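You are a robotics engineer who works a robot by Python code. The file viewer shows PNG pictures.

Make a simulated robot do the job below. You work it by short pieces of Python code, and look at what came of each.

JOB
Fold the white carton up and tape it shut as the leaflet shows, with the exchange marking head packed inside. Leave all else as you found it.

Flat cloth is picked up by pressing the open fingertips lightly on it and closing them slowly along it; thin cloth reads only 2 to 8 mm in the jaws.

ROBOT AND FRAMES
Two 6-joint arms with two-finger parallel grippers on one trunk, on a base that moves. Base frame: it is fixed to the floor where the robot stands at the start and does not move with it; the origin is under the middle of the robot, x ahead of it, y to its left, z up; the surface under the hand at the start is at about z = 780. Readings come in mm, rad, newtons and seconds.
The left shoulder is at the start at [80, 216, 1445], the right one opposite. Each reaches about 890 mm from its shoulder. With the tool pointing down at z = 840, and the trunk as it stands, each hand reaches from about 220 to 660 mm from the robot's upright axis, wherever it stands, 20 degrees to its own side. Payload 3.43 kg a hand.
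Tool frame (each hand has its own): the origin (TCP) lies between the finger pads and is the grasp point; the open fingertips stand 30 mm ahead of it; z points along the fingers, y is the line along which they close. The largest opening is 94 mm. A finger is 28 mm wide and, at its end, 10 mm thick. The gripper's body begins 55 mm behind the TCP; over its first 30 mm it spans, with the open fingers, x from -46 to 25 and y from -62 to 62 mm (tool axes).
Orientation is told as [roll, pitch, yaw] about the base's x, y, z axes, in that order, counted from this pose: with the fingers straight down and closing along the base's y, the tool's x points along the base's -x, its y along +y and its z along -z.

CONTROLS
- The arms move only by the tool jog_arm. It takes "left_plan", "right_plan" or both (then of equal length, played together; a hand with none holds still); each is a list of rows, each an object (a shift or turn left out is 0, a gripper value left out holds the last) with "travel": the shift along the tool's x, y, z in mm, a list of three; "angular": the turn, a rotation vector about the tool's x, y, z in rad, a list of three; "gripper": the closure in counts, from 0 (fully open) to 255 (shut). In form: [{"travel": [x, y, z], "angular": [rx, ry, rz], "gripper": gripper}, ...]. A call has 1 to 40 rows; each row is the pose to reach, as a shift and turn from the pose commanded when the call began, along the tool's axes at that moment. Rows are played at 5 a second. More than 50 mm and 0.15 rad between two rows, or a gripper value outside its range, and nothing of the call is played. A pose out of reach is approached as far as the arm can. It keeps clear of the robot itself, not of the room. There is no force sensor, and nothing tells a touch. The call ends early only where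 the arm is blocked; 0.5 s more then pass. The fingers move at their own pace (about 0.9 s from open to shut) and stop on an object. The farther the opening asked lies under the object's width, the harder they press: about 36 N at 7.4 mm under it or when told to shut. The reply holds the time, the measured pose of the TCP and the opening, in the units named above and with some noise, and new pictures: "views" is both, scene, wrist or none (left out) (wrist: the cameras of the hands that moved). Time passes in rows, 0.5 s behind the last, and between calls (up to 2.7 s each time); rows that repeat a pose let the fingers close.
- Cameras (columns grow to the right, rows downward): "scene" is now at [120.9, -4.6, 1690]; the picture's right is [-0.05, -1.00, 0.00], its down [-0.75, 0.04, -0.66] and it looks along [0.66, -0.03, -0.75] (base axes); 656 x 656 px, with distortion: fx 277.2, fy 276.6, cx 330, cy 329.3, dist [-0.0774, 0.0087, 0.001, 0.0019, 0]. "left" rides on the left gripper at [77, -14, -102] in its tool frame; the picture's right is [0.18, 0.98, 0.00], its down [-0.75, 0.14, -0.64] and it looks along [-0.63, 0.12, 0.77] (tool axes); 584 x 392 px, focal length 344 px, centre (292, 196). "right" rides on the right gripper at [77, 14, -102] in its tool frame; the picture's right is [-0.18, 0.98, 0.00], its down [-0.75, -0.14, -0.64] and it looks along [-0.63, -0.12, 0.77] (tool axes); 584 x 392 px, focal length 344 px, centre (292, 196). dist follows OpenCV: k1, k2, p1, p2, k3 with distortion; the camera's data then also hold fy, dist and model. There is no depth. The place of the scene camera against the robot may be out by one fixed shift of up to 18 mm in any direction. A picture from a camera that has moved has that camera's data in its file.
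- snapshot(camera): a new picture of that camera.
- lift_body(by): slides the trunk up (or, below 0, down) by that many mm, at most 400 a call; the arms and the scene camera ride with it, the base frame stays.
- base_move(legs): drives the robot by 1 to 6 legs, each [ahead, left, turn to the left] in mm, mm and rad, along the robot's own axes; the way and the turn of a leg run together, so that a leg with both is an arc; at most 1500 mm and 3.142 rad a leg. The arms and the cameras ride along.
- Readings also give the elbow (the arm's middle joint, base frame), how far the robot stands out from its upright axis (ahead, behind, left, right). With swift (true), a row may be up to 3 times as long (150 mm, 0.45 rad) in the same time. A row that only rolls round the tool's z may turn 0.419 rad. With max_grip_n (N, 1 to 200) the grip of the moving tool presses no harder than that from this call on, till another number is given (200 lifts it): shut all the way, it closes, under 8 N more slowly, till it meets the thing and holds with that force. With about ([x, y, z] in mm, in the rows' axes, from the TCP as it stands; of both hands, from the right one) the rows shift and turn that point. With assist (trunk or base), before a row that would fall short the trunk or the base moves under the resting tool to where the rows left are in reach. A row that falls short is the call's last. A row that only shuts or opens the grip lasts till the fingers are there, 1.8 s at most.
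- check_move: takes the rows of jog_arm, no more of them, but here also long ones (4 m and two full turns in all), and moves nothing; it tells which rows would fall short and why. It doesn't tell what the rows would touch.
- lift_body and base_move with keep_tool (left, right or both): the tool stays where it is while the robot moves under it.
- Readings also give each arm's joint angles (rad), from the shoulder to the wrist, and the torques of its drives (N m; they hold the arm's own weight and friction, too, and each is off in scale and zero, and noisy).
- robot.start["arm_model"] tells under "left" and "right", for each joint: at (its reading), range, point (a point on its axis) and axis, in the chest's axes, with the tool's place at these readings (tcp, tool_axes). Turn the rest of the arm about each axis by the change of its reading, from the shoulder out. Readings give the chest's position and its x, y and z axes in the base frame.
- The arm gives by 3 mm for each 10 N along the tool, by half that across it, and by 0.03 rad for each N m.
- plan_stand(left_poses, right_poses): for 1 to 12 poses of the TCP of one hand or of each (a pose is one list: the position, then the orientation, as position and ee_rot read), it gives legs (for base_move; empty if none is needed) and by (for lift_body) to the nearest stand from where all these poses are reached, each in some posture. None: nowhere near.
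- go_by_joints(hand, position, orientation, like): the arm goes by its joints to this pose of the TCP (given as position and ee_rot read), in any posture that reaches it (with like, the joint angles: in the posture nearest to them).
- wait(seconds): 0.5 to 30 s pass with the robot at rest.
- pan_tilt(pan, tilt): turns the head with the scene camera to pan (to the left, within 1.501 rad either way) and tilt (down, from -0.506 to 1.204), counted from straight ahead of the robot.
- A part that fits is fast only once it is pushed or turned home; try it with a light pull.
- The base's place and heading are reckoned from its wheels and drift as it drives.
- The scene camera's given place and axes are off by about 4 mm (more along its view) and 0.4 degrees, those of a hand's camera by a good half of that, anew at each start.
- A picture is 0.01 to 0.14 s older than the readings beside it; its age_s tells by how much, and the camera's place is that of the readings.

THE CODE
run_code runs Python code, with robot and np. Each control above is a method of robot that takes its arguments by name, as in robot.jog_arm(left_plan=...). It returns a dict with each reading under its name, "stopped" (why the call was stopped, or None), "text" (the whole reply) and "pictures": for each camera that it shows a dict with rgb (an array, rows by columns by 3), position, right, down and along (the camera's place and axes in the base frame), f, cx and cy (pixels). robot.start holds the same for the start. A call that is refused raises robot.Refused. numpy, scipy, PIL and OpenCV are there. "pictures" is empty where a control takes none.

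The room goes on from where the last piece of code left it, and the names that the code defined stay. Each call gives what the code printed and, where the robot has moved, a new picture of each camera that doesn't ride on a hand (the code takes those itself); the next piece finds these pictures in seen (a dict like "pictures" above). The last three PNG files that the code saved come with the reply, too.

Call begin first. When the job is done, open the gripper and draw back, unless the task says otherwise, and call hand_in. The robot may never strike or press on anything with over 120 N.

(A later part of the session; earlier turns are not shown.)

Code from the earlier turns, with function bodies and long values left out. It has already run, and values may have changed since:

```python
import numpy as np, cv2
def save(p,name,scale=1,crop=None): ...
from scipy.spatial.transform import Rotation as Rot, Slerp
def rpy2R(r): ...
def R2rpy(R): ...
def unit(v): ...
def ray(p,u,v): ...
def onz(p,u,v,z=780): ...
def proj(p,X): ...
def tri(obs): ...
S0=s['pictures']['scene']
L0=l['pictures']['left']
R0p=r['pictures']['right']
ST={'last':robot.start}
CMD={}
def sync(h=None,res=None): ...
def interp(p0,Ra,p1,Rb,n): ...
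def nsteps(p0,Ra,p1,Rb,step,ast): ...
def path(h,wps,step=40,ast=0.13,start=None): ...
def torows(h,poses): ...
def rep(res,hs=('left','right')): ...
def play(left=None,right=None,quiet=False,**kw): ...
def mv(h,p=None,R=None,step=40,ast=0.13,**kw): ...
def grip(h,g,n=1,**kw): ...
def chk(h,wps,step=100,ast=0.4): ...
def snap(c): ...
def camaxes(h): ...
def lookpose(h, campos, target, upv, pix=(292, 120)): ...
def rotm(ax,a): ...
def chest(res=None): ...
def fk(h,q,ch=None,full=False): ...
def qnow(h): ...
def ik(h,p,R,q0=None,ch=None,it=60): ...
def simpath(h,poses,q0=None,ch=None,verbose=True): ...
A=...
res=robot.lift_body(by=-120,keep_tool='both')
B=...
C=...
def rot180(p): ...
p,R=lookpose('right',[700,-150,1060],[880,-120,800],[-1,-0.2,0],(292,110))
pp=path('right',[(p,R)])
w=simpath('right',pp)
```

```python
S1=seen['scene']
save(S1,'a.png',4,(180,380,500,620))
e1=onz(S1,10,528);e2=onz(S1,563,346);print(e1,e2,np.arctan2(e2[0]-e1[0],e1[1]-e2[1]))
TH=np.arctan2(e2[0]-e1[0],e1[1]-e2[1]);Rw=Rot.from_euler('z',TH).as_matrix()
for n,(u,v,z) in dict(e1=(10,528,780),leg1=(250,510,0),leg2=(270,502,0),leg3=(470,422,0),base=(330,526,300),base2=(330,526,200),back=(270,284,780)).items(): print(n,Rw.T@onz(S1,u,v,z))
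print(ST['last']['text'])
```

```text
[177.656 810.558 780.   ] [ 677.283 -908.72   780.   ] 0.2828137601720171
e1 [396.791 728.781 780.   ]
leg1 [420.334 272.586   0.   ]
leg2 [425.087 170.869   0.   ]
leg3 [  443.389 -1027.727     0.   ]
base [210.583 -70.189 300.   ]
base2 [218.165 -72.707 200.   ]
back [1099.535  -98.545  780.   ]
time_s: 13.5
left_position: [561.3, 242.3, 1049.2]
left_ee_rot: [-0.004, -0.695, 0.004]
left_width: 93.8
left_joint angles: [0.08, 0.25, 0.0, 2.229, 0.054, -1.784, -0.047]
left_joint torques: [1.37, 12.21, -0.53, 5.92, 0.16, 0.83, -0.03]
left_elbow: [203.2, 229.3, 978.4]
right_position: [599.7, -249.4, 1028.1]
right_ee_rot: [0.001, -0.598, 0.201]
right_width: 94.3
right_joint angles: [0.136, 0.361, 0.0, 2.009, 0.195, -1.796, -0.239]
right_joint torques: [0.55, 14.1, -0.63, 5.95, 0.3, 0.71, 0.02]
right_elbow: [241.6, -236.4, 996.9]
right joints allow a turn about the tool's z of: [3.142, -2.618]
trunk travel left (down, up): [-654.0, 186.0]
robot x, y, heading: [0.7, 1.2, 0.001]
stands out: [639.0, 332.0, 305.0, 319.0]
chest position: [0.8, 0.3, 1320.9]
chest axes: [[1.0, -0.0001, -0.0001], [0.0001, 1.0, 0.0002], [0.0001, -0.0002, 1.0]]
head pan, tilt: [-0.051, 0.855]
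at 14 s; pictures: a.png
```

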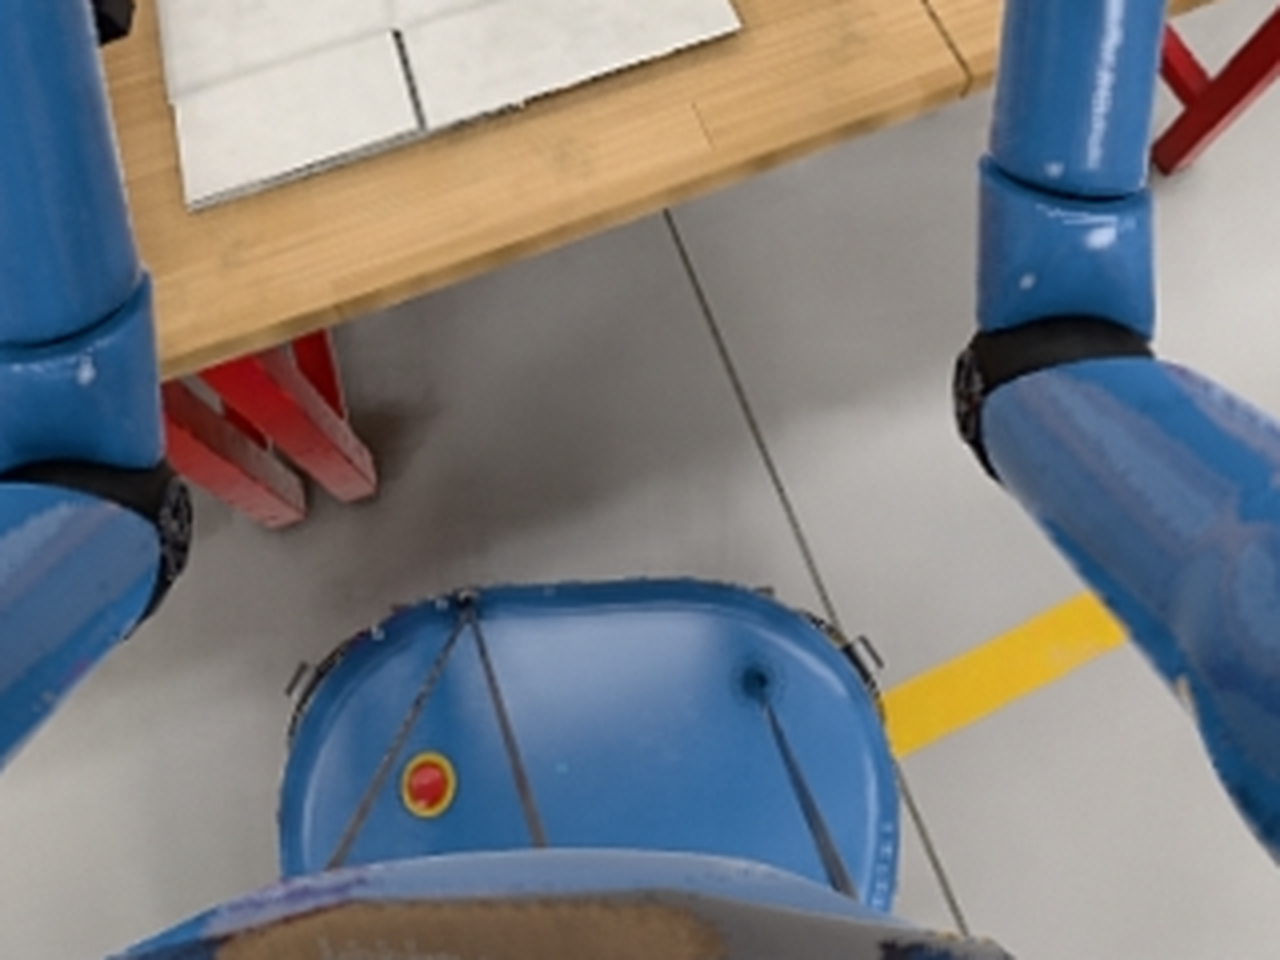

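```python
TH=0.283;Rw=Rot.from_euler('z',TH).as_matrix()
def cpic(p):
    if p.get('W'): return p
    q=dict(p)
    for k in ('position','right','down','along'): q[k]=Rw.T@np.array(p[k],float)
    q['W']=True;return q
def conv(res):
    if res.get('W'): return res
    r=dict(res);r['W']=True
    for h in ('left','right'):
        if h+'_position' in r:
            r[h+'_position']=Rw.T@np.array(r[h+'_position'],float)
            r[h+'_ee_rot']=R2rpy(Rw.T@rpy2R(r[h+'_ee_rot']))
            r[h+'_elbow']=Rw.T@np.array(r[h+'_elbow'],float)
    if 'chest position' in r:
        r['chest position']=Rw.T@np.array(r['chest position'],float);r['chest axes']=np.array(r['chest axes'],float)@Rw
    r['pictures']={k:cpic(v) for k,v in r.get('pictures',{}).items()}
    return r
def play(left=None,right=None,quiet=False,**kw):
    P={k:list(v) for k,v in (('left',left),('right',right)) if v}
    n=max(len(v) for v in P.values())
    for k in P: P[k]+= [P[k][-1]]*(n-len(P[k]))
    i=0
    while i<n:
        m=min(40,n-i)
        for k in P:
            for j in range(m):
                if Rot.from_matrix(CMD[k][1].T@P[k][i+j][1]).magnitude()>2.6: m=max(1,j);break
        res=conv(robot.jog_arm(**{k+'_plan':torows(k,P[k][i:i+m]) for k in P},**kw))
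        ST['last']=res
        if res['stopped'] or 'out of reach' in res['text']:
            print('STOPPED',res['stopped'],[x for x in res['text'].split('\n') if 'reach' in x or 'block' in x or 'back' in x])
            for k in P: sync(k,res)
            rep(res,P.keys());ST['ok']=False;raise RuntimeError('move ended early')
        for k in P: CMD[k]=(P[k][i+m-1][0],P[k][i+m-1][1])
        i+=m
    if not quiet: rep(res,P.keys())
    return res
def snap(c): return cpic(robot.snapshot(camera=c)['pictures'][c])
def upd(res,resync=True):
    res=conv(res);ST['last']=res
    if res['stopped'] or 'out of reach' in res['text']: print('STOPPED',res['stopped'],[x for x in res['text'].split('\n') if 'reach' in x])
    if resync: sync()
    print('chest',res['chest position'],'heading',res['robot x, y, heading'][2]-TH);return res
def lift(by,keep=None):
    return upd(robot.lift_body(by=by,keep_tool=keep) if keep else robot.lift_body(by=by))
def basepose():
    x,y,a=ST['last']['robot x, y, heading'];return (Rw.T@np.array([x,y,0]))[:2],a-TH
def baseto(X,Y,keep=None):
    p,a=basepose();d=np.array([X,Y])-p;c,s_=np.cos(a),np.sin(a)
    legs=[[float(c*d[0]+s_*d[1]),float(-s_*d[0]+c*d[1]),0.]]
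    return upd(robot.base_move(legs=legs,keep_tool=keep) if keep else robot.base_move(legs=legs))
def look(pan,tilt): return upd(robot.pan_tilt(pan=pan,tilt=tilt),False)['pictures']['scene']
S0,S1,A,B,C,L0w,R0w=[cpic(x) for x in (S0,S1,A,B,C,L0,R0p)]
ST['last']=conv(ST['last']);sync()
# tuck the hands a little, then turn and drive
lift(100)
upd(robot.base_move(legs=[[0,0,0.282]]))
baseto(120,-200)
S2=look(0,0.95);rep(ST['last'])
```

```text
chest [   0.065   -0.852 1421.8  ] heading -0.282
chest [   0.669   -0.923 1423.   ] heading -0.006999999999999951
chest [ 119.222 -203.485 1423.3  ] heading -0.004999999999999949
chest [ 117.116 -201.415 1421.5  ] heading -0.004999999999999949
 left p=[ 679.775   37.368 1149.2  ] rpy=[-0.003 -0.697 -0.004] w=93.8 err=[-1.393  1.655 -1.3  ] aerr=[-0.001  0.     0.   ] q=[0.08, 0.248, 0.0, 2.227, 0.054, -1.78, -0.047]
 right p=[ 714.357 -454.661 1129.7  ] rpy=[ 0.003 -0.598  0.197] w=94.3 err=[-1.561  1.079  1.6  ] aerr=[-0.001  0.001  0.001] q=[0.14, 0.361, 0.0, 2.009, 0.197, -1.794, -0.243]
at 20 s; pictures: scene
```

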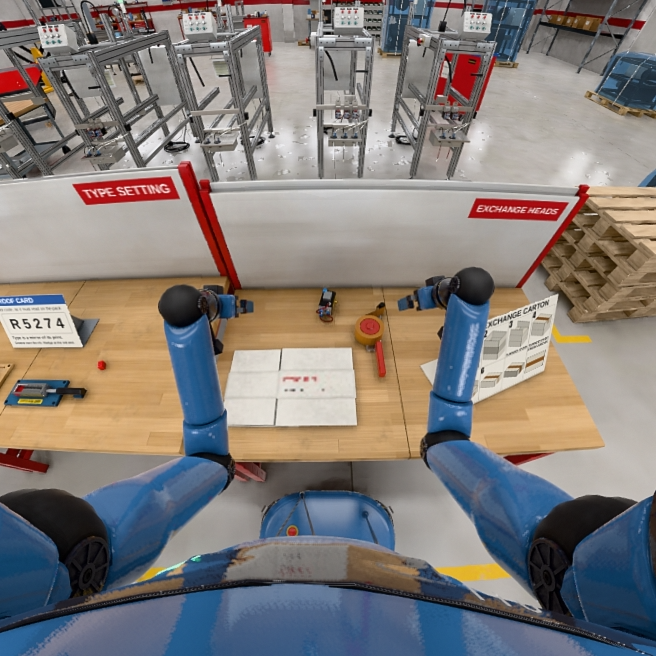

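```python
def go(h,wps,step=40,ast=0.13,tol=3,**kw):
    pp=path(h,wps,step,ast);w=simpath(h,pp,verbose=False)
    if w[0]>tol or w[2]>0.9:
        simpath(h,pp);raise RuntimeError('not reachable')
    return play(**{h:pp},**kw)
def view(h,cp,tg,up,pix=(292,110),name='r.png',flip=True,via=[],sc=2.5):
    p,R=lookpose(h,cp,tg,up,pix);print('tcp',p,R2rpy(R))
    go(h,via+[(p,R)]);P=snap(h);save(rot180(P) if flip else P,name,sc);return P
T1=view('right',[700,-370,1060],[850,-360,800],[-1,0,0],name='a.png')
T2=view('right',[760,-380,990],[900,-360,810],[-1,0,0],name='b.png')
```

```text
tcp [ 785.42  -365.724  964.009] [ 0.025 -0.078  0.184]
 right p=[ 785.894 -364.448  965.   ] rpy=[ 0.022 -0.077  0.189] w=94.3 err=[0.474 1.276 0.991] aerr=[-0.003  0.001  0.005] q=[-0.087, 0.682, 0.0, 1.018, 0.03, -1.627, -0.106]
tcp [ 857.584 -370.177  906.874] [ 0.073 -0.224  0.167]
right: n=3 worst=16.7 margin=0.40 jump=0.27 qend=[-0.048  0.897  0.435  0.107 -1.118 -0.169]
Traceback (most recent call last):
  File "code12", line 11, in <module>
    T2=view('right',[760,-380,990],[900,-360,810],[-1,0,0],name='b.png')
  File "code12", line 9, in view
    go(h,via+[(p,R)]);P=snap(h);save(rot180(P) if flip else P,name,sc);return P
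    ~~^^^^^^^^^^^^^^^
  File "code12", line 5, in go
    simpath(h,pp);raise RuntimeError('not reachable')
                  ^^^^^^^^^^^^^^^^^^^^^^^^^^^^^^^^^^^
RuntimeError: not reachable
at 22 s; pictures: scene, a.png
```

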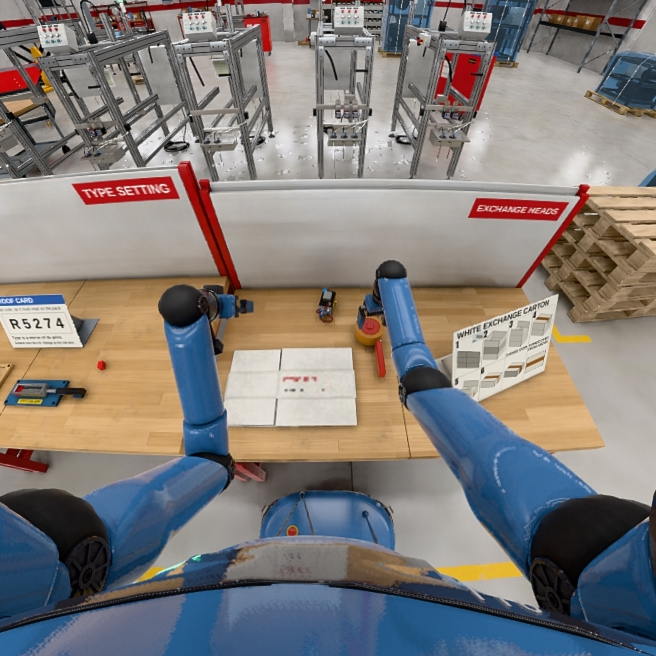

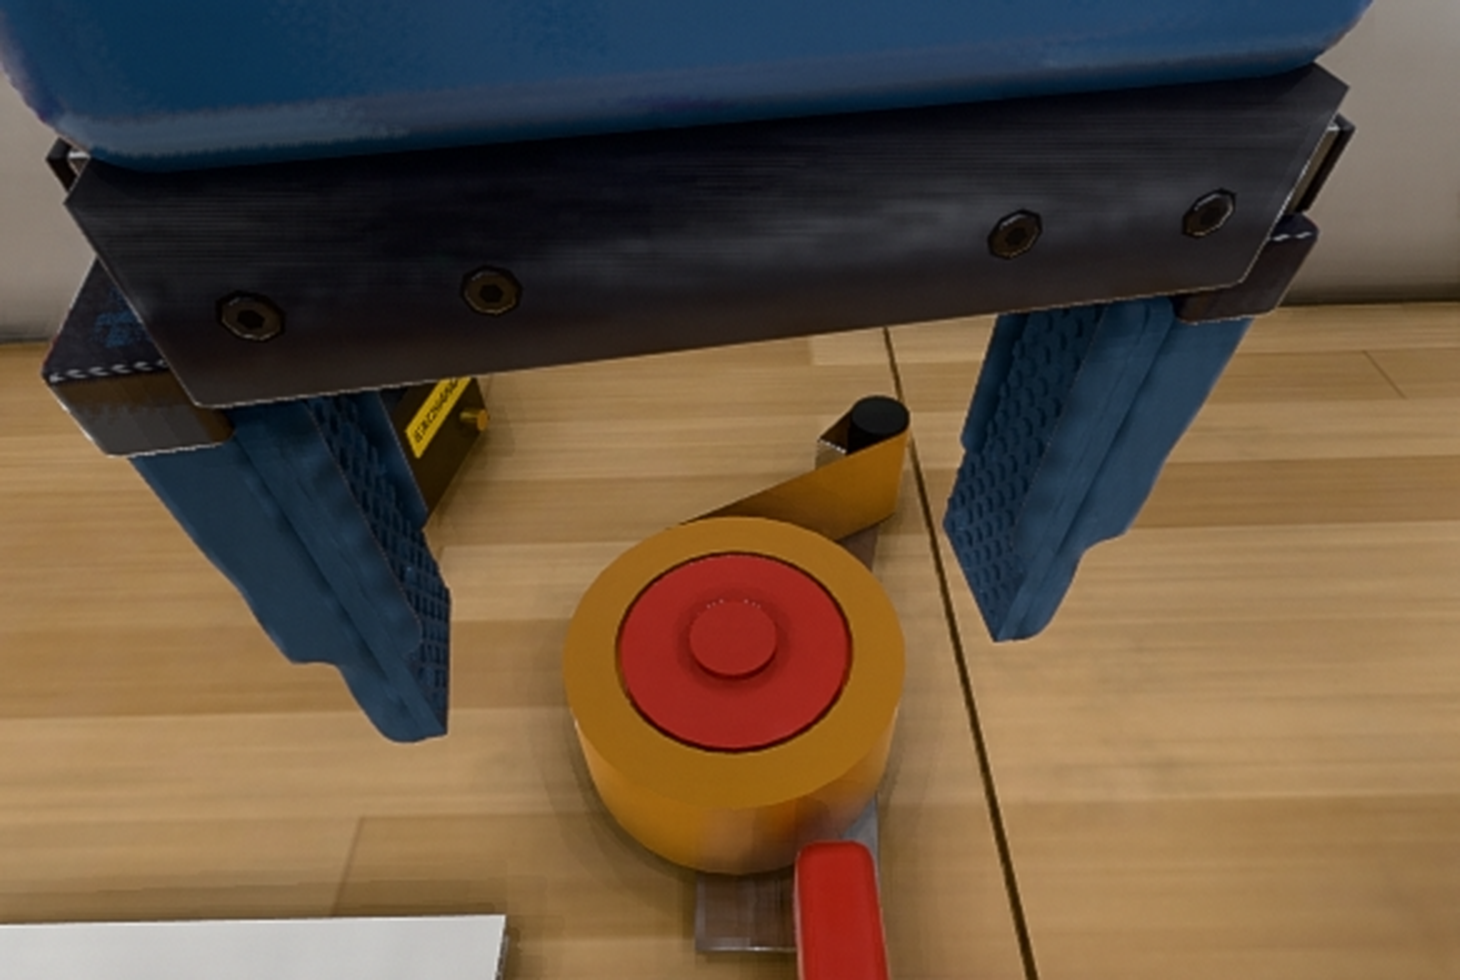

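```python
lift(-140,'right')
T2=view('right',[800,-375,1010],[930,-375,810],[-1,0,0],name='a.png',pix=(292,100))
T3=view('right',[720,-380,1030],[780,-375,810],[-1,0,0],name='b.png',pix=(292,100))
```

```text
chest [ 117.488 -201.211 1285.6  ] heading -0.004999999999999949
tcp [ 892.877 -374.417  921.104] [-0.028 -0.15   0.189]
right: n=3 worst=3.3 margin=0.17 jump=0.55 qend=[-0.071  1.209  0.264 -0.009 -1.317 -0.121]
Traceback (most recent call last):
  File "code13", line 3, in <module>
    T2=view('right',[800,-375,1010],[930,-375,810],[-1,0,0],name='a.png',pix=(292,100))
  File "code12", line 9, in view
    go(h,via+[(p,R)]);P=snap(h);save(rot180(P) if flip else P,name,sc);return P
    ~~^^^^^^^^^^^^^^^
  File "code12", line 5, in go
    simpath(h,pp);raise RuntimeError('not reachable')
                  ^^^^^^^^^^^^^^^^^^^^^^^^^^^^^^^^^^^
RuntimeError: not reachable
at 25 s; pictures: scene
```

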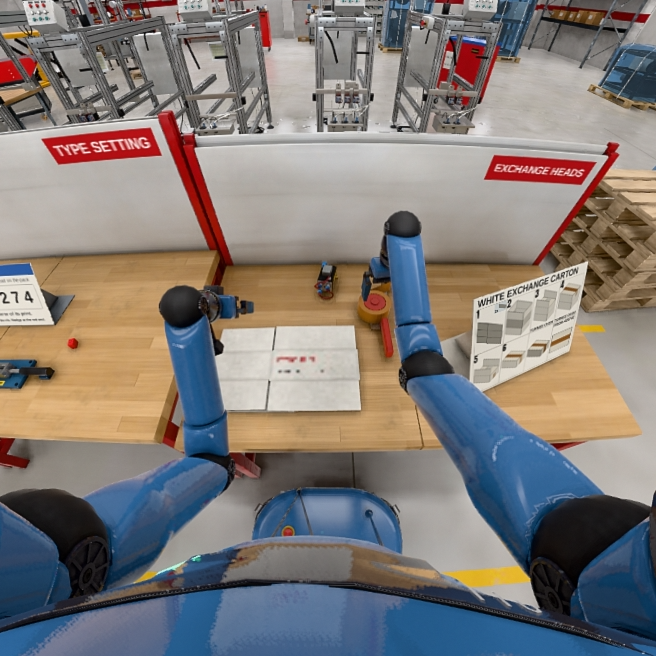

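```python
T2=view('right',[785,-375,1000],[930,-375,810],[-1,0,0],name='a.png',pix=(292,100))
T3=view('right',[700,-380,1030],[770,-375,810],[-1,0,0],name='b.png',pix=(292,100))
```

```text
tcp [ 884.317 -374.417  918.362] [-0.042 -0.224  0.191]
 right p=[ 884.126 -375.102  918.2  ] rpy=[-0.039 -0.222  0.182] w=94.3 err=[-0.191 -0.685 -0.162] aerr=[ 0.003  0.003 -0.009] q=[-0.072, 0.998, 0.0, 0.682, -0.014, -1.456, -0.113]
tcp [ 765.977 -376.91   919.698] [0.045 0.109 0.19 ]
 right p=[ 768.165 -378.142  916.6  ] rpy=[0.052 0.108 0.185] w=94.3 err=[ 2.187 -1.232 -3.098] aerr=[ 0.007  0.    -0.006] q=[-0.063, 0.791, 0.0, 1.098, 0.04, -2.002, -0.11]
at 27 s; pictures: scene, a.png, b.png
```

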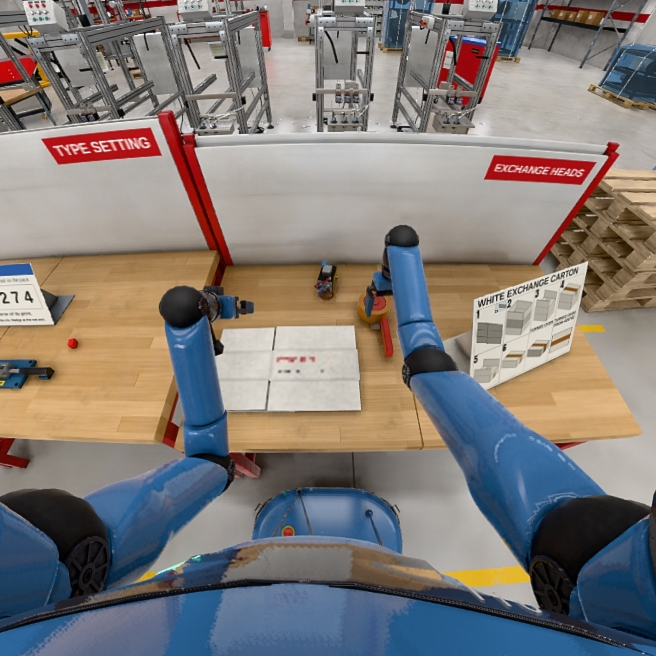

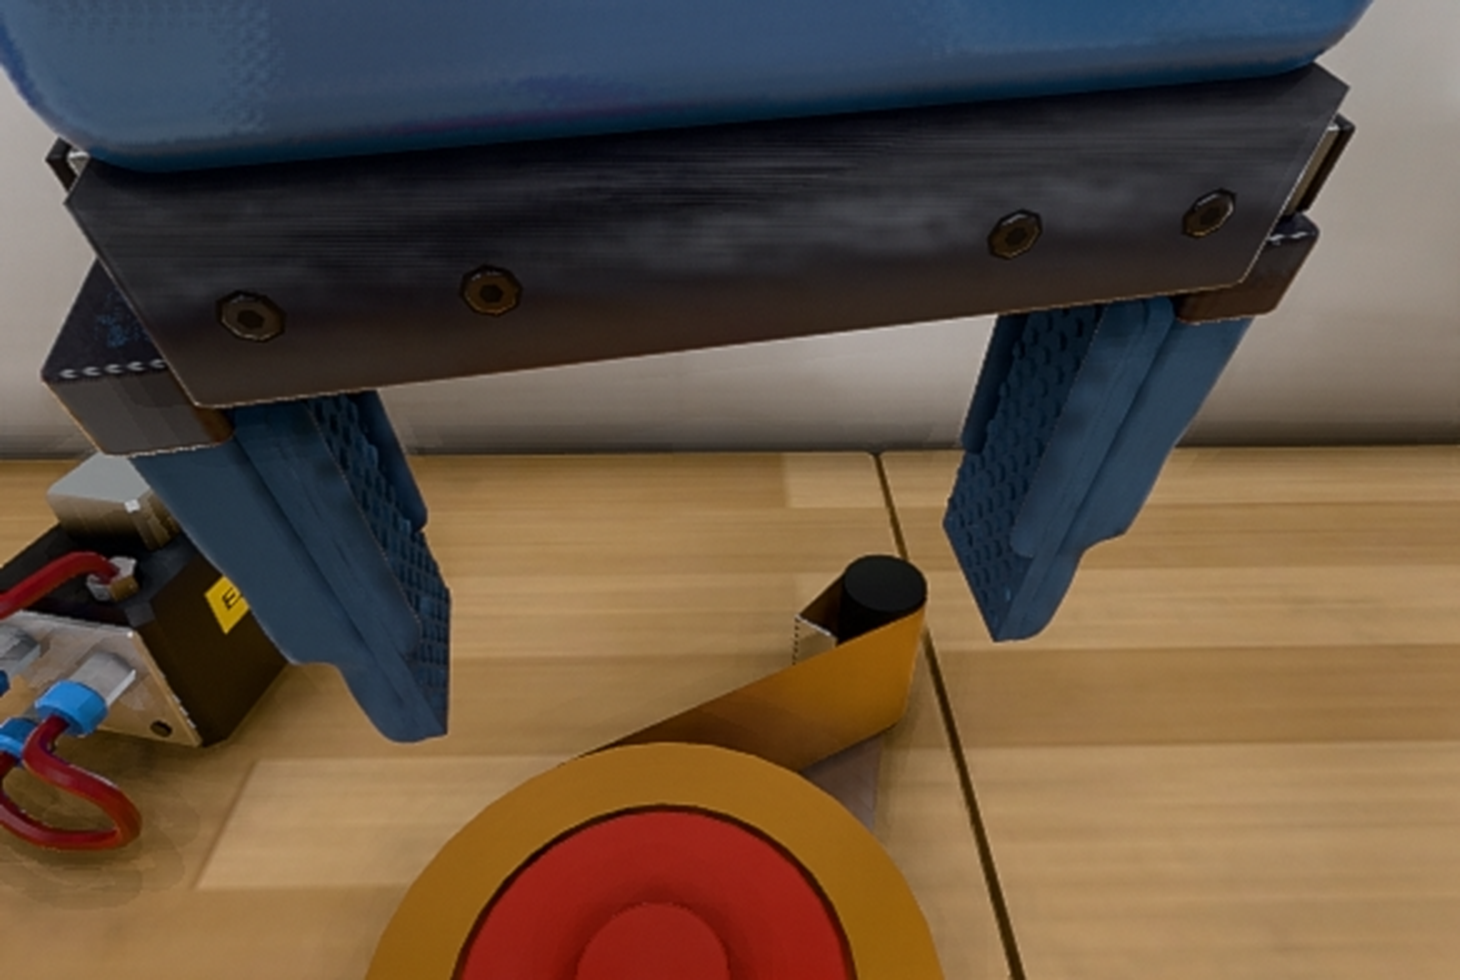

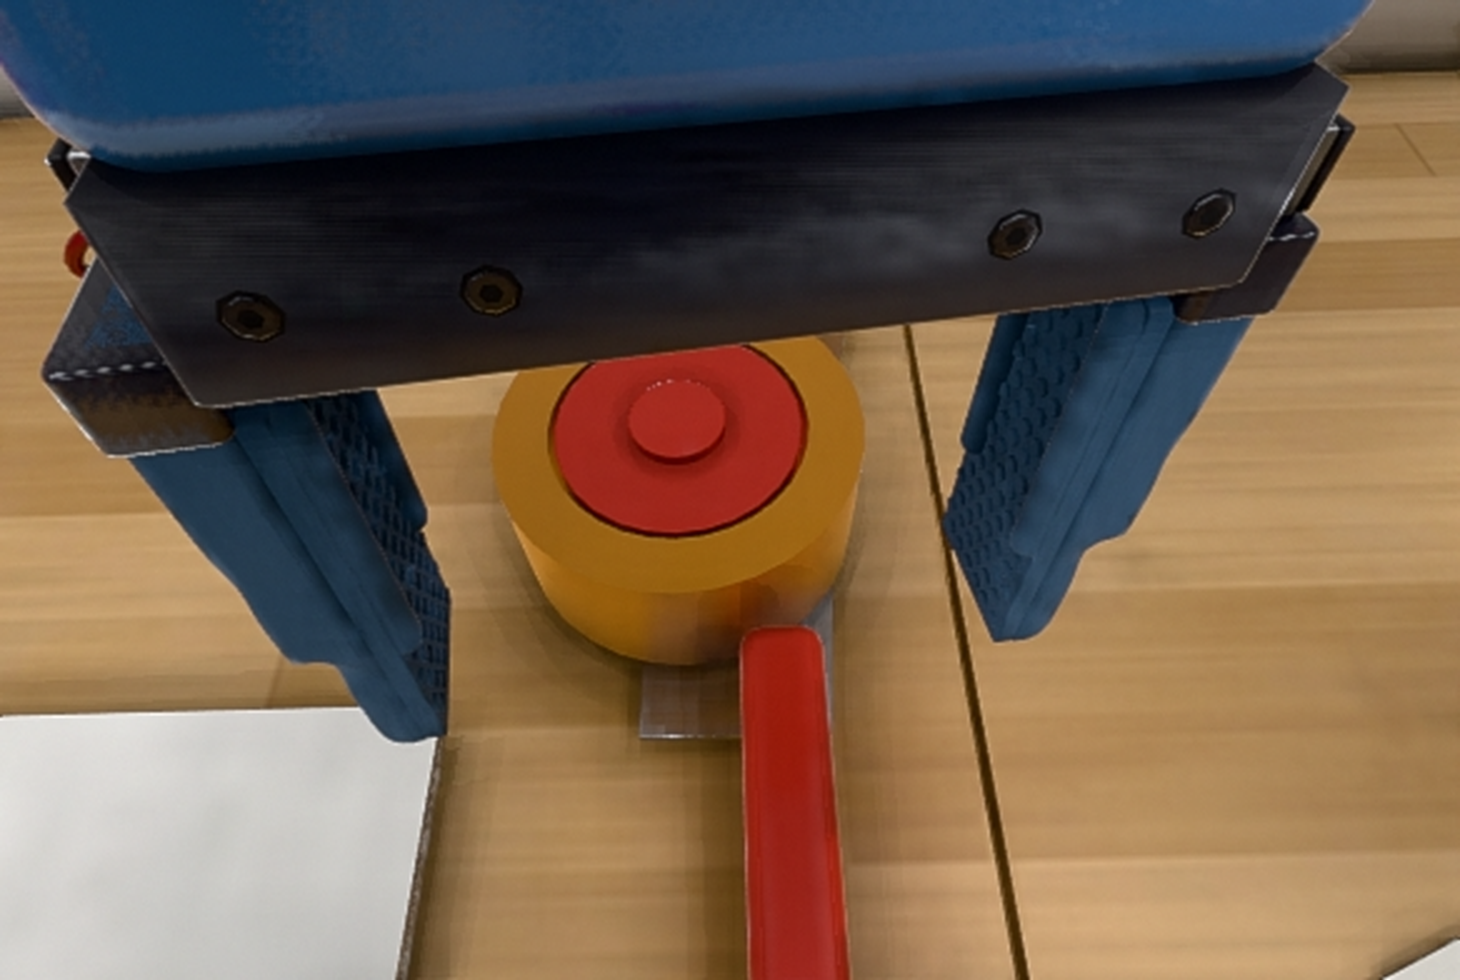

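```python
def F(P,U,V,sc=2.5): return (P,584-U/sc,392-V/sc)
print('roller top',tri([F(T1,880,414),F(T2,885,584)]))
print('blade tip top',tri([F(T1,818,439),F(T2,797,615)]))
print('blade root top',tri([F(T1,846,453),F(T2,836,638)]))
print('hub top',tri([F(T1,733,636),F(T3,677,419)]))
print('plate corner',tri([F(T1,696,949),F(T3,640,737)]))
print('handle front L',tri([F(T1,800,845),F(T3,745,631)]))
print('carton corner',tri([F(T1,503,914),F(T3,443,707)]))
T4=view('right',[600,-380,1000],[720,-375,810],[-1,0,0],name='a.png',pix=(292,110))
T5=view('right',[700,-540,960],[850,-375,810],[0,0,-1],name='b.png',pix=(292,110),via=[([690,-470,980],rpy2R([0,-0.4,0.5]))])
```

```text
roller top (array([ 965.949, -420.43 ,  828.986]), [0.5779100892181718, 0.5779100892181077])
blade tip top (array([ 982.881, -397.486,  799.848]), [0.4244348408210178, 0.4244348408210027])
blade root top (array([ 965.01 , -407.774,  807.998]), [0.37516640517858324, 0.37516640517881017])
hub top (array([ 857.367, -360.373,  830.809]), [0.04128890434787353, 0.041288904347706205])
plate corner (array([ 779.888, -347.94 ,  781.085]), [0.09145036394364778, 0.09145036394382124])
handle front L (array([ 795.46 , -378.978,  819.314]), [0.18535190994761505, 0.1853519099476541])
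carton corner (array([ 793.719, -284.506,  769.725]), [0.0031944071090875418, 0.0031944071090044923])
tcp [ 689.212 -376.982  907.474] [ 0.006 -0.115  0.185]
right: n=2 worst=19.2 margin=0.00 jump=0.35 qend=[-0.081  0.428  1.711  0.02  -2.007 -0.101]
Traceback (most recent call last):
  File "code15", line 10, in <module>
    T4=view('right',[600,-380,1000],[720,-375,810],[-1,0,0],name='a.png',pix=(292,110))
  File "code12", line 9, in view
    go(h,via+[(p,R)]);P=snap(h);save(rot180(P) if flip else P,name,sc);return P
    ~~^^^^^^^^^^^^^^^
  File "code12", line 5, in go
    simpath(h,pp);raise RuntimeError('not reachable')
                  ^^^^^^^^^^^^^^^^^^^^^^^^^^^^^^^^^^^
RuntimeError: not reachable
at 27 s; pictures: none, as the robot has not moved
```

```python
go('right',[([760,-380,960],rpy2R([0,-0.3,0.2]))])
lift(70,'right')
T4=view('right',[600,-380,1000],[730,-375,810],[-1,0,0],name='a.png',pix=(292,110))
T5=view('right',[790,-180,980],[880,-385,810],[0,0,-1],name='b.png',pix=(292,110),via=[([740,-300,960],rpy2R([0,-0.3,-0.5]))])
```

```text
right p=[ 759.806 -379.669  960.3  ] rpy=[ 0.003 -0.303  0.196] w=94.3 err=[-0.194  0.331  0.3  ] aerr=[ 0.003 -0.002 -0.003] q=[-0.058, 0.567, 0.0, 1.63, 0.047, -1.895, -0.122]
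chest [ 118.544 -201.518 1351.5  ] heading -0.004999999999999949
tcp [ 692.551 -377.069  910.811] [-0.001 -0.152  0.185]
 right p=[ 693.608 -377.393  911.7  ] rpy=[-0.004 -0.151  0.185] w=94.3 err=[ 1.057 -0.324  0.889] aerr=[-0.003  0.    -0.   ] q=[-0.084, 0.356, 0.0, 1.616, 0.014, -1.822, -0.105]
tcp [ 837.167 -285.985  924.579] [-0.093 -0.462 -0.949]
 right p=[ 835.064 -286.685  927.7  ] rpy=[-0.1   -0.456 -0.94 ] w=94.3 err=[-2.103 -0.7    3.121] aerr=[0.001 0.008 0.006] q=[-0.351, 1.086, 0.0, 0.265, -0.478, -1.344, 1.414]
at 34 s; pictures: scene, a.png, b.png
```

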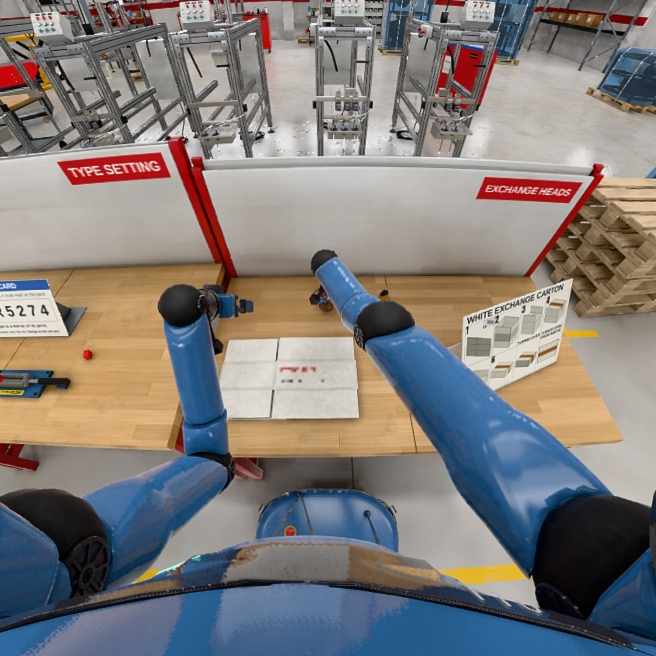

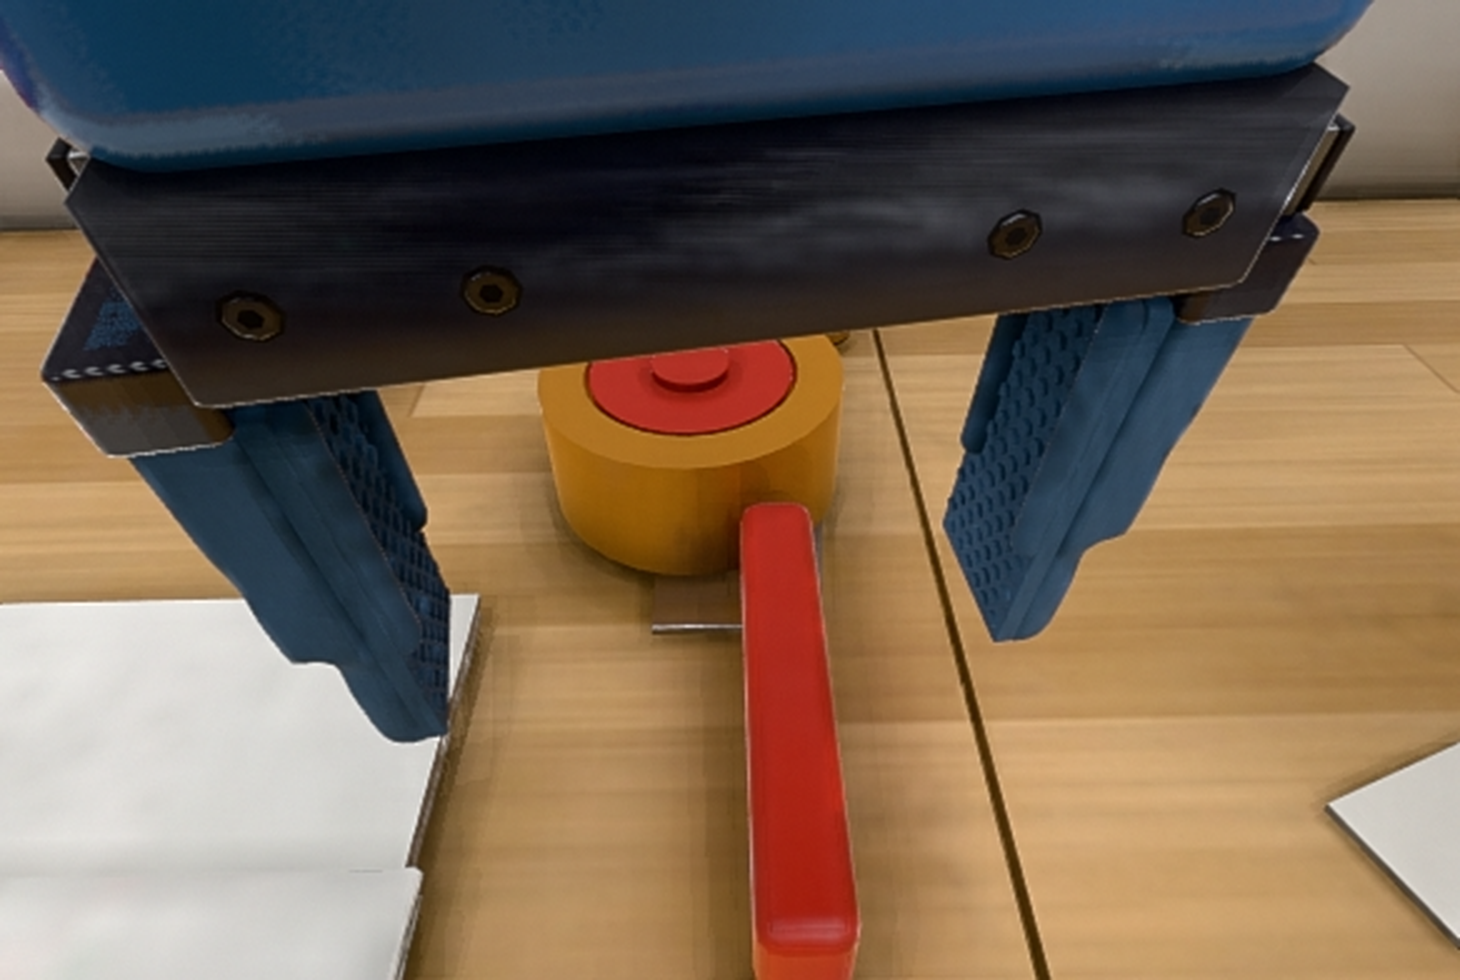

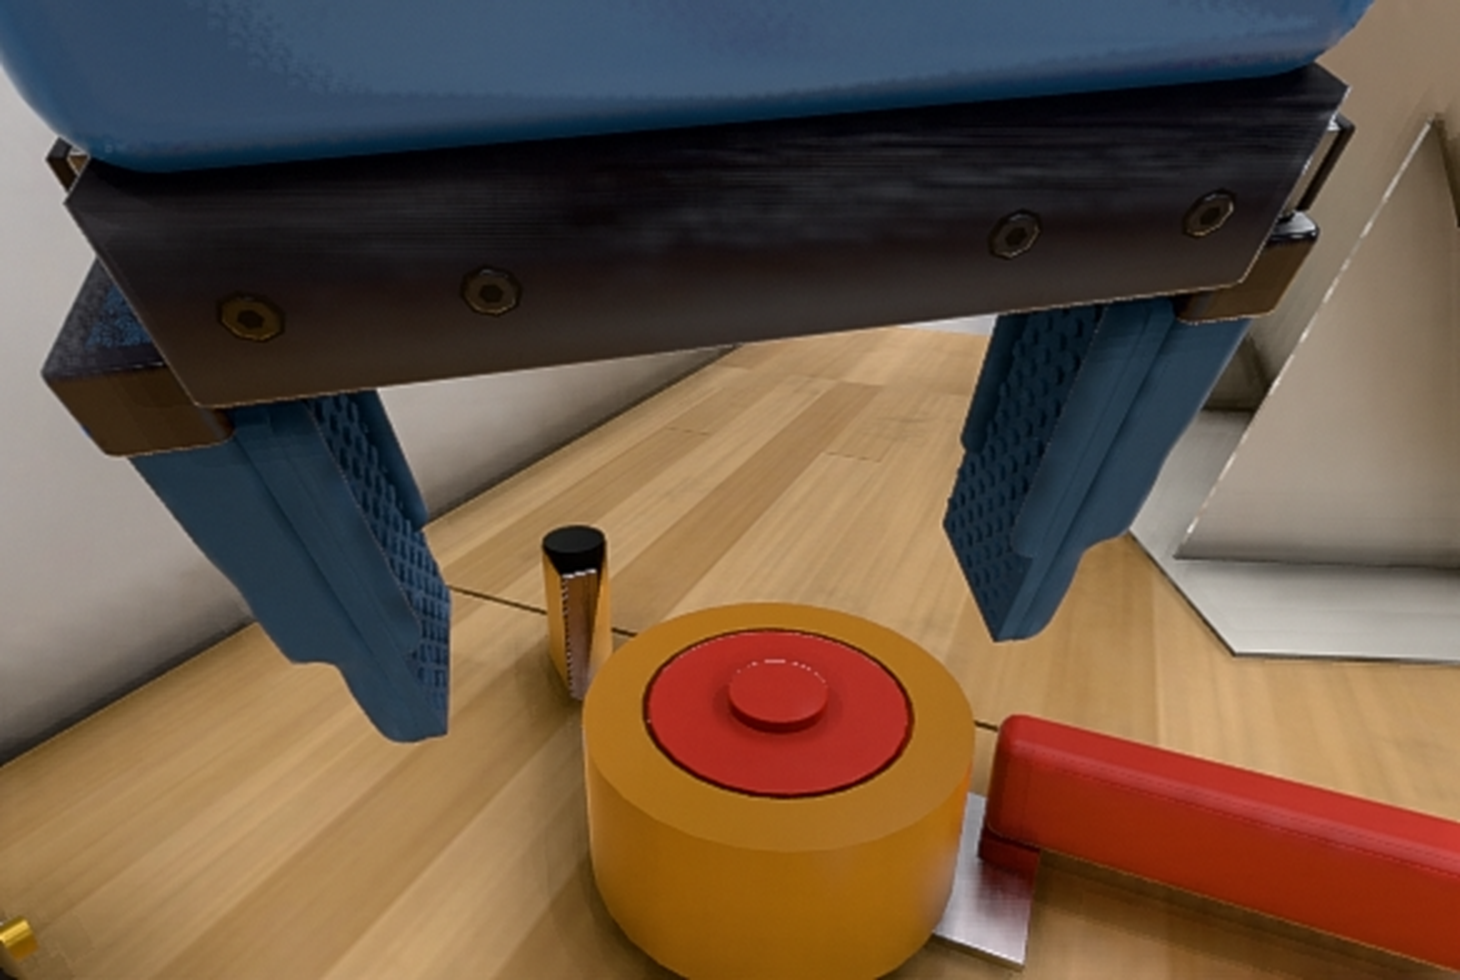

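```python
print('roller top',tri([F(T1,880,414),F(T2,885,584),F(T5,574,541)]))
print('blade tip top',tri([F(T1,818,439),F(T2,797,615),F(T5,561,575)]))
print('blade root top',tri([F(T1,846,453),F(T2,836,638),F(T5,598,569)]))
print('hub top',tri([F(T1,733,636),F(T3,677,419),F(T5,778,691),F(T4,690,364)]))
print('plate corner',tri([F(T1,696,949),F(T3,640,737),F(T4,653,626),F(T5,1023,962)]))
print('carton corner',tri([F(T1,503,914),F(T3,443,707),F(T4,478,594)]))
for z in (830,833,836):
  print(z,'roller',onz(*F(T2,885,584),z),'roller L,R',onz(*F(T2,845,586),z),onz(*F(T2,926,582),z),'tip',onz(*F(T2,797,615),z),'root',onz(*F(T2,836,638),z))
  print('roll LR',onz(*F(T1,563,665),z),onz(*F(T1,904,655),z))
for z in (818,822):
  print('handle',onz(*F(T4,778,503),z),onz(*F(T4,742,520),z),onz(*F(T4,813,520),z),onz(*F(T4,754,930),z),onz(*F(T4,858,930),z),onz(*F(T4,806,945),z), onz(*F(T5,1005,725),z), onz(*F(T5,1450,850),z))
save(rot180(T2),'a.png',10,(290,205,400,310))
save(rot180(T5),'b.png',10,(190,195,280,295))
```

```text
roller top (array([ 955.363, -417.868,  840.218]), [1.876291226125383, 0.5423054935323143, 2.372103653027145])
blade tip top (array([ 943.42 , -393.096,  840.296]), [3.0224318234996908, 0.39352249755750734, 3.232624594658334])
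blade root top (array([ 935.078, -402.706,  840.21 ]), [2.742250813155275, 0.014342756531417025, 2.7552718408981884])
hub top (array([ 851.421, -360.961,  840.415]), [0.553726357089518, 1.3084471803828093, 4.400301056608374, 2.831149527078967])
plate corner (array([ 778.469, -349.07 ,  788.852]), [1.058128399104013, 0.8892744054070698, 2.4813763155263295, 4.297541918411311])
carton corner (array([ 785.738, -291.803,  793.549]), [0.5045242400331955, 1.4845093313294215, 1.019915386845794])
830 roller [ 965.423 -420.682  830.   ] roller L,R [ 964.685 -409.094  830.   ] [ 966.162 -432.616  830.   ] tip [ 953.244 -394.551  830.   ] root [ 944.597 -404.426  830.   ]
roll LR [ 848.065 -306.863  830.   ] [ 849.837 -413.893  830.   ]
833 roller [ 962.255 -419.889  833.   ] roller L,R [ 961.531 -408.505  833.   ] [ 962.981 -431.614  833.   ] tip [ 950.29  -394.217  833.   ] root [ 941.795 -403.919  833.   ]
roll LR [ 846.139 -307.658  833.   ] [ 847.887 -413.299  833.   ]
836 roller [ 959.088 -419.097  836.   ] roller L,R [ 958.376 -407.915  836.   ] [ 959.801 -430.612  836.   ] tip [ 947.336 -393.882  836.   ] root [ 938.992 -403.411  836.   ]
roll LR [ 844.212 -308.453  836.   ] [ 845.937 -412.705  836.   ]
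handle [ 800.839 -388.208  818.   ] [ 793.294 -376.789  818.   ] [ 792.814 -398.715  818.   ] [ 671.838 -378.591  818.   ] [ 671.734 -399.751  818.   ] [ 668.899 -389.011  818.   ] [ 797.695 -407.964  818.   ] [ 688.751 -404.486  818.   ]
handle [ 796.466 -388.003  822.   ] [ 789.085 -376.833  822.   ] [ 788.615 -398.281  822.   ] [ 670.272 -378.596  822.   ] [ 670.17  -399.295  822.   ] [ 667.397 -388.789  822.   ] [ 797.452 -402.536  822.   ] [ 691.111 -399.141  822.   ]
at 34 s; pictures: a.png, b.png
```

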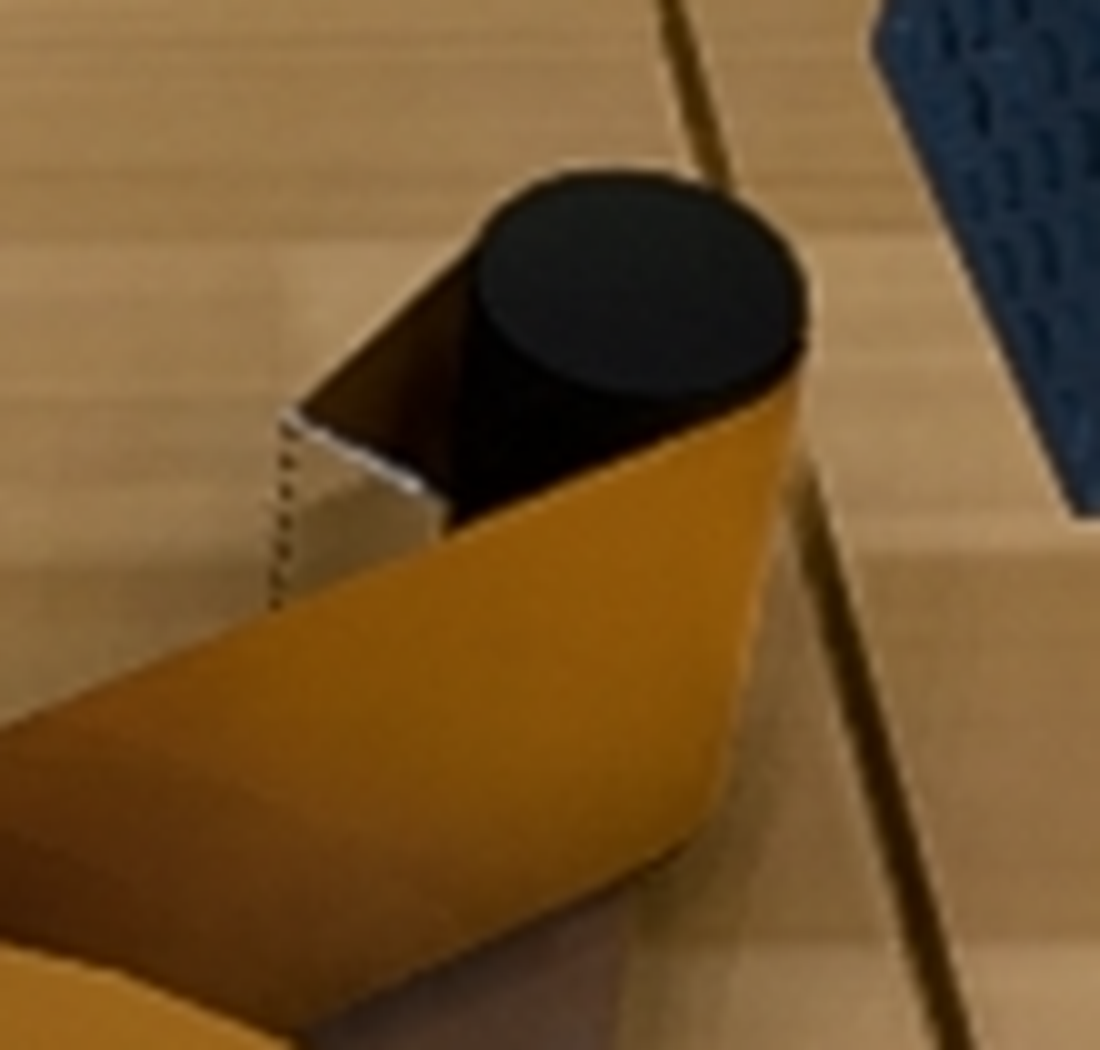

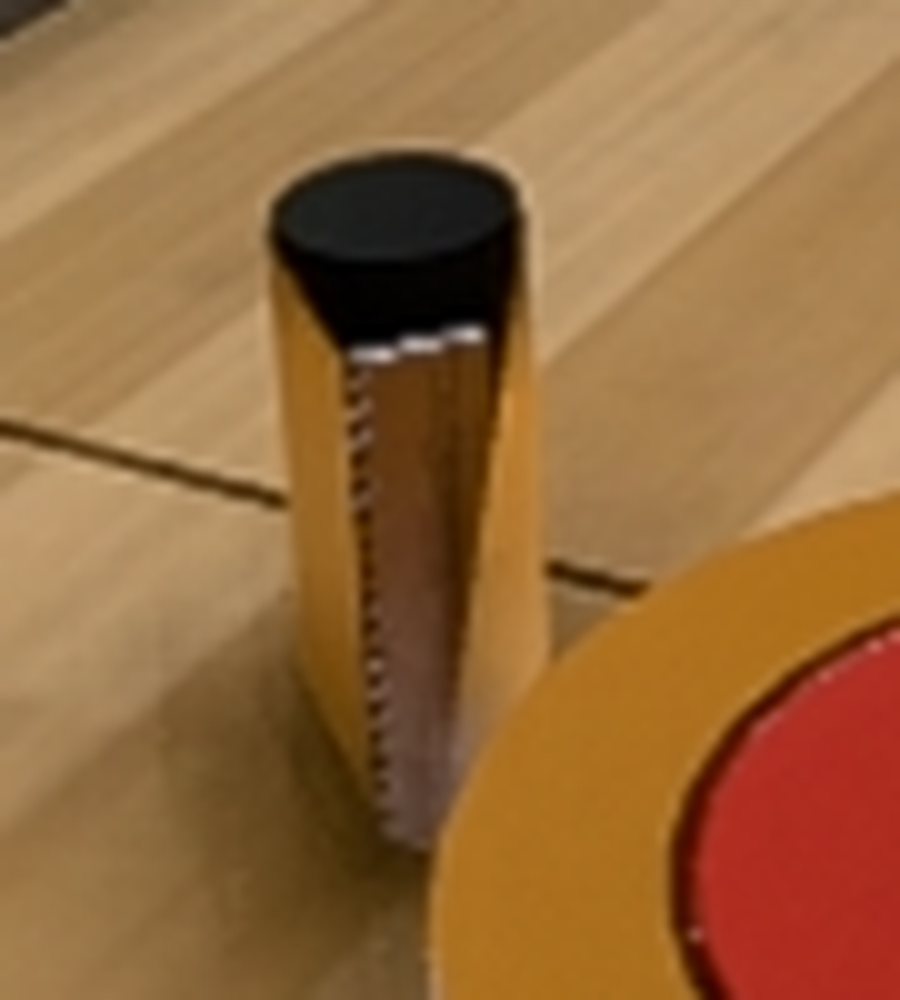

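```python
go('right',[([720,-380,980],rpy2R([0,-0.4,0]))])
baseto(20,-130)
p,R=lookpose('left',[330,-60,850],[492,-70,790],[0,0,-1],(292,110));print(p,R2rpy(R))
pp=path('left',[([500,0,950],rpy2R([0,-0.7,0])),(p,R)]);simpath('left',pp)
```

```text
right p=[ 718.107 -381.602  982.4  ] rpy=[ 0.004 -0.398  0.006] w=94.3 err=[-1.893 -1.602  2.4  ] aerr=[0.004 0.002 0.008] q=[-0.086, 0.353, 0.0, 1.81, -0.024, -1.765, 0.061]
chest [  19.023 -134.773 1351.8  ] heading -0.00599999999999995
[456.83  -68.167 830.599] [ 0.174 -0.749 -0.314]
left: n=9 worst=0.0 margin=0.29 jump=0.11 qend=[-0.569 -0.274  1.916 -0.421 -0.987  0.446]
at 38 s; pictures: scene
```

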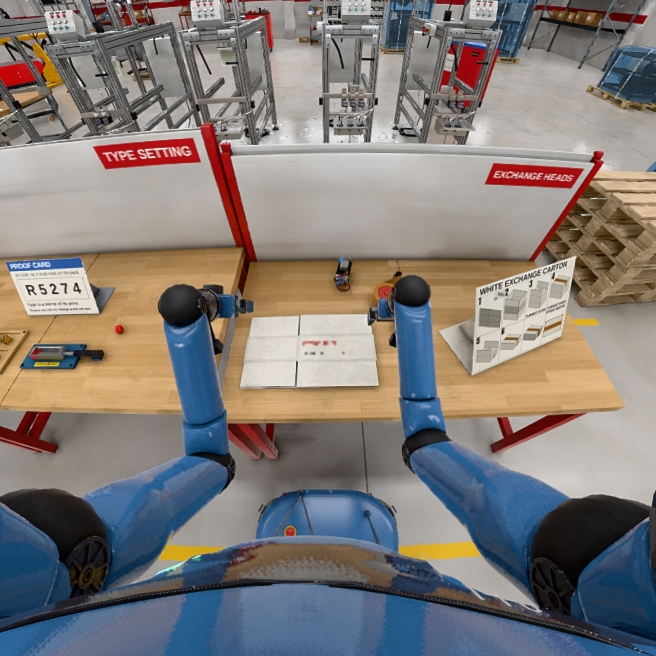

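```python
E1=view('left',[290,-60,850],[492,-70,790],[0,0,-1],pix=(292,100),name='a.png',via=[([500,0,950],rpy2R([0,-0.7,0]))])
save(rot180(E1),'b.png',3,(0,240,584,350))
```

```text
tcp [418.17  -66.682 842.468] [ 0.208 -0.838 -0.327]
 left p=[418.463 -63.684 841.7  ] rpy=[ 0.213 -0.837 -0.329] w=93.8 err=[ 0.292  2.999 -0.768] aerr=[0.003 0.    0.001] q=[-0.698, -0.384, 0.0, 1.988, -0.606, -0.956, 0.661]
at 40 s; pictures: scene, a.png, b.png
```

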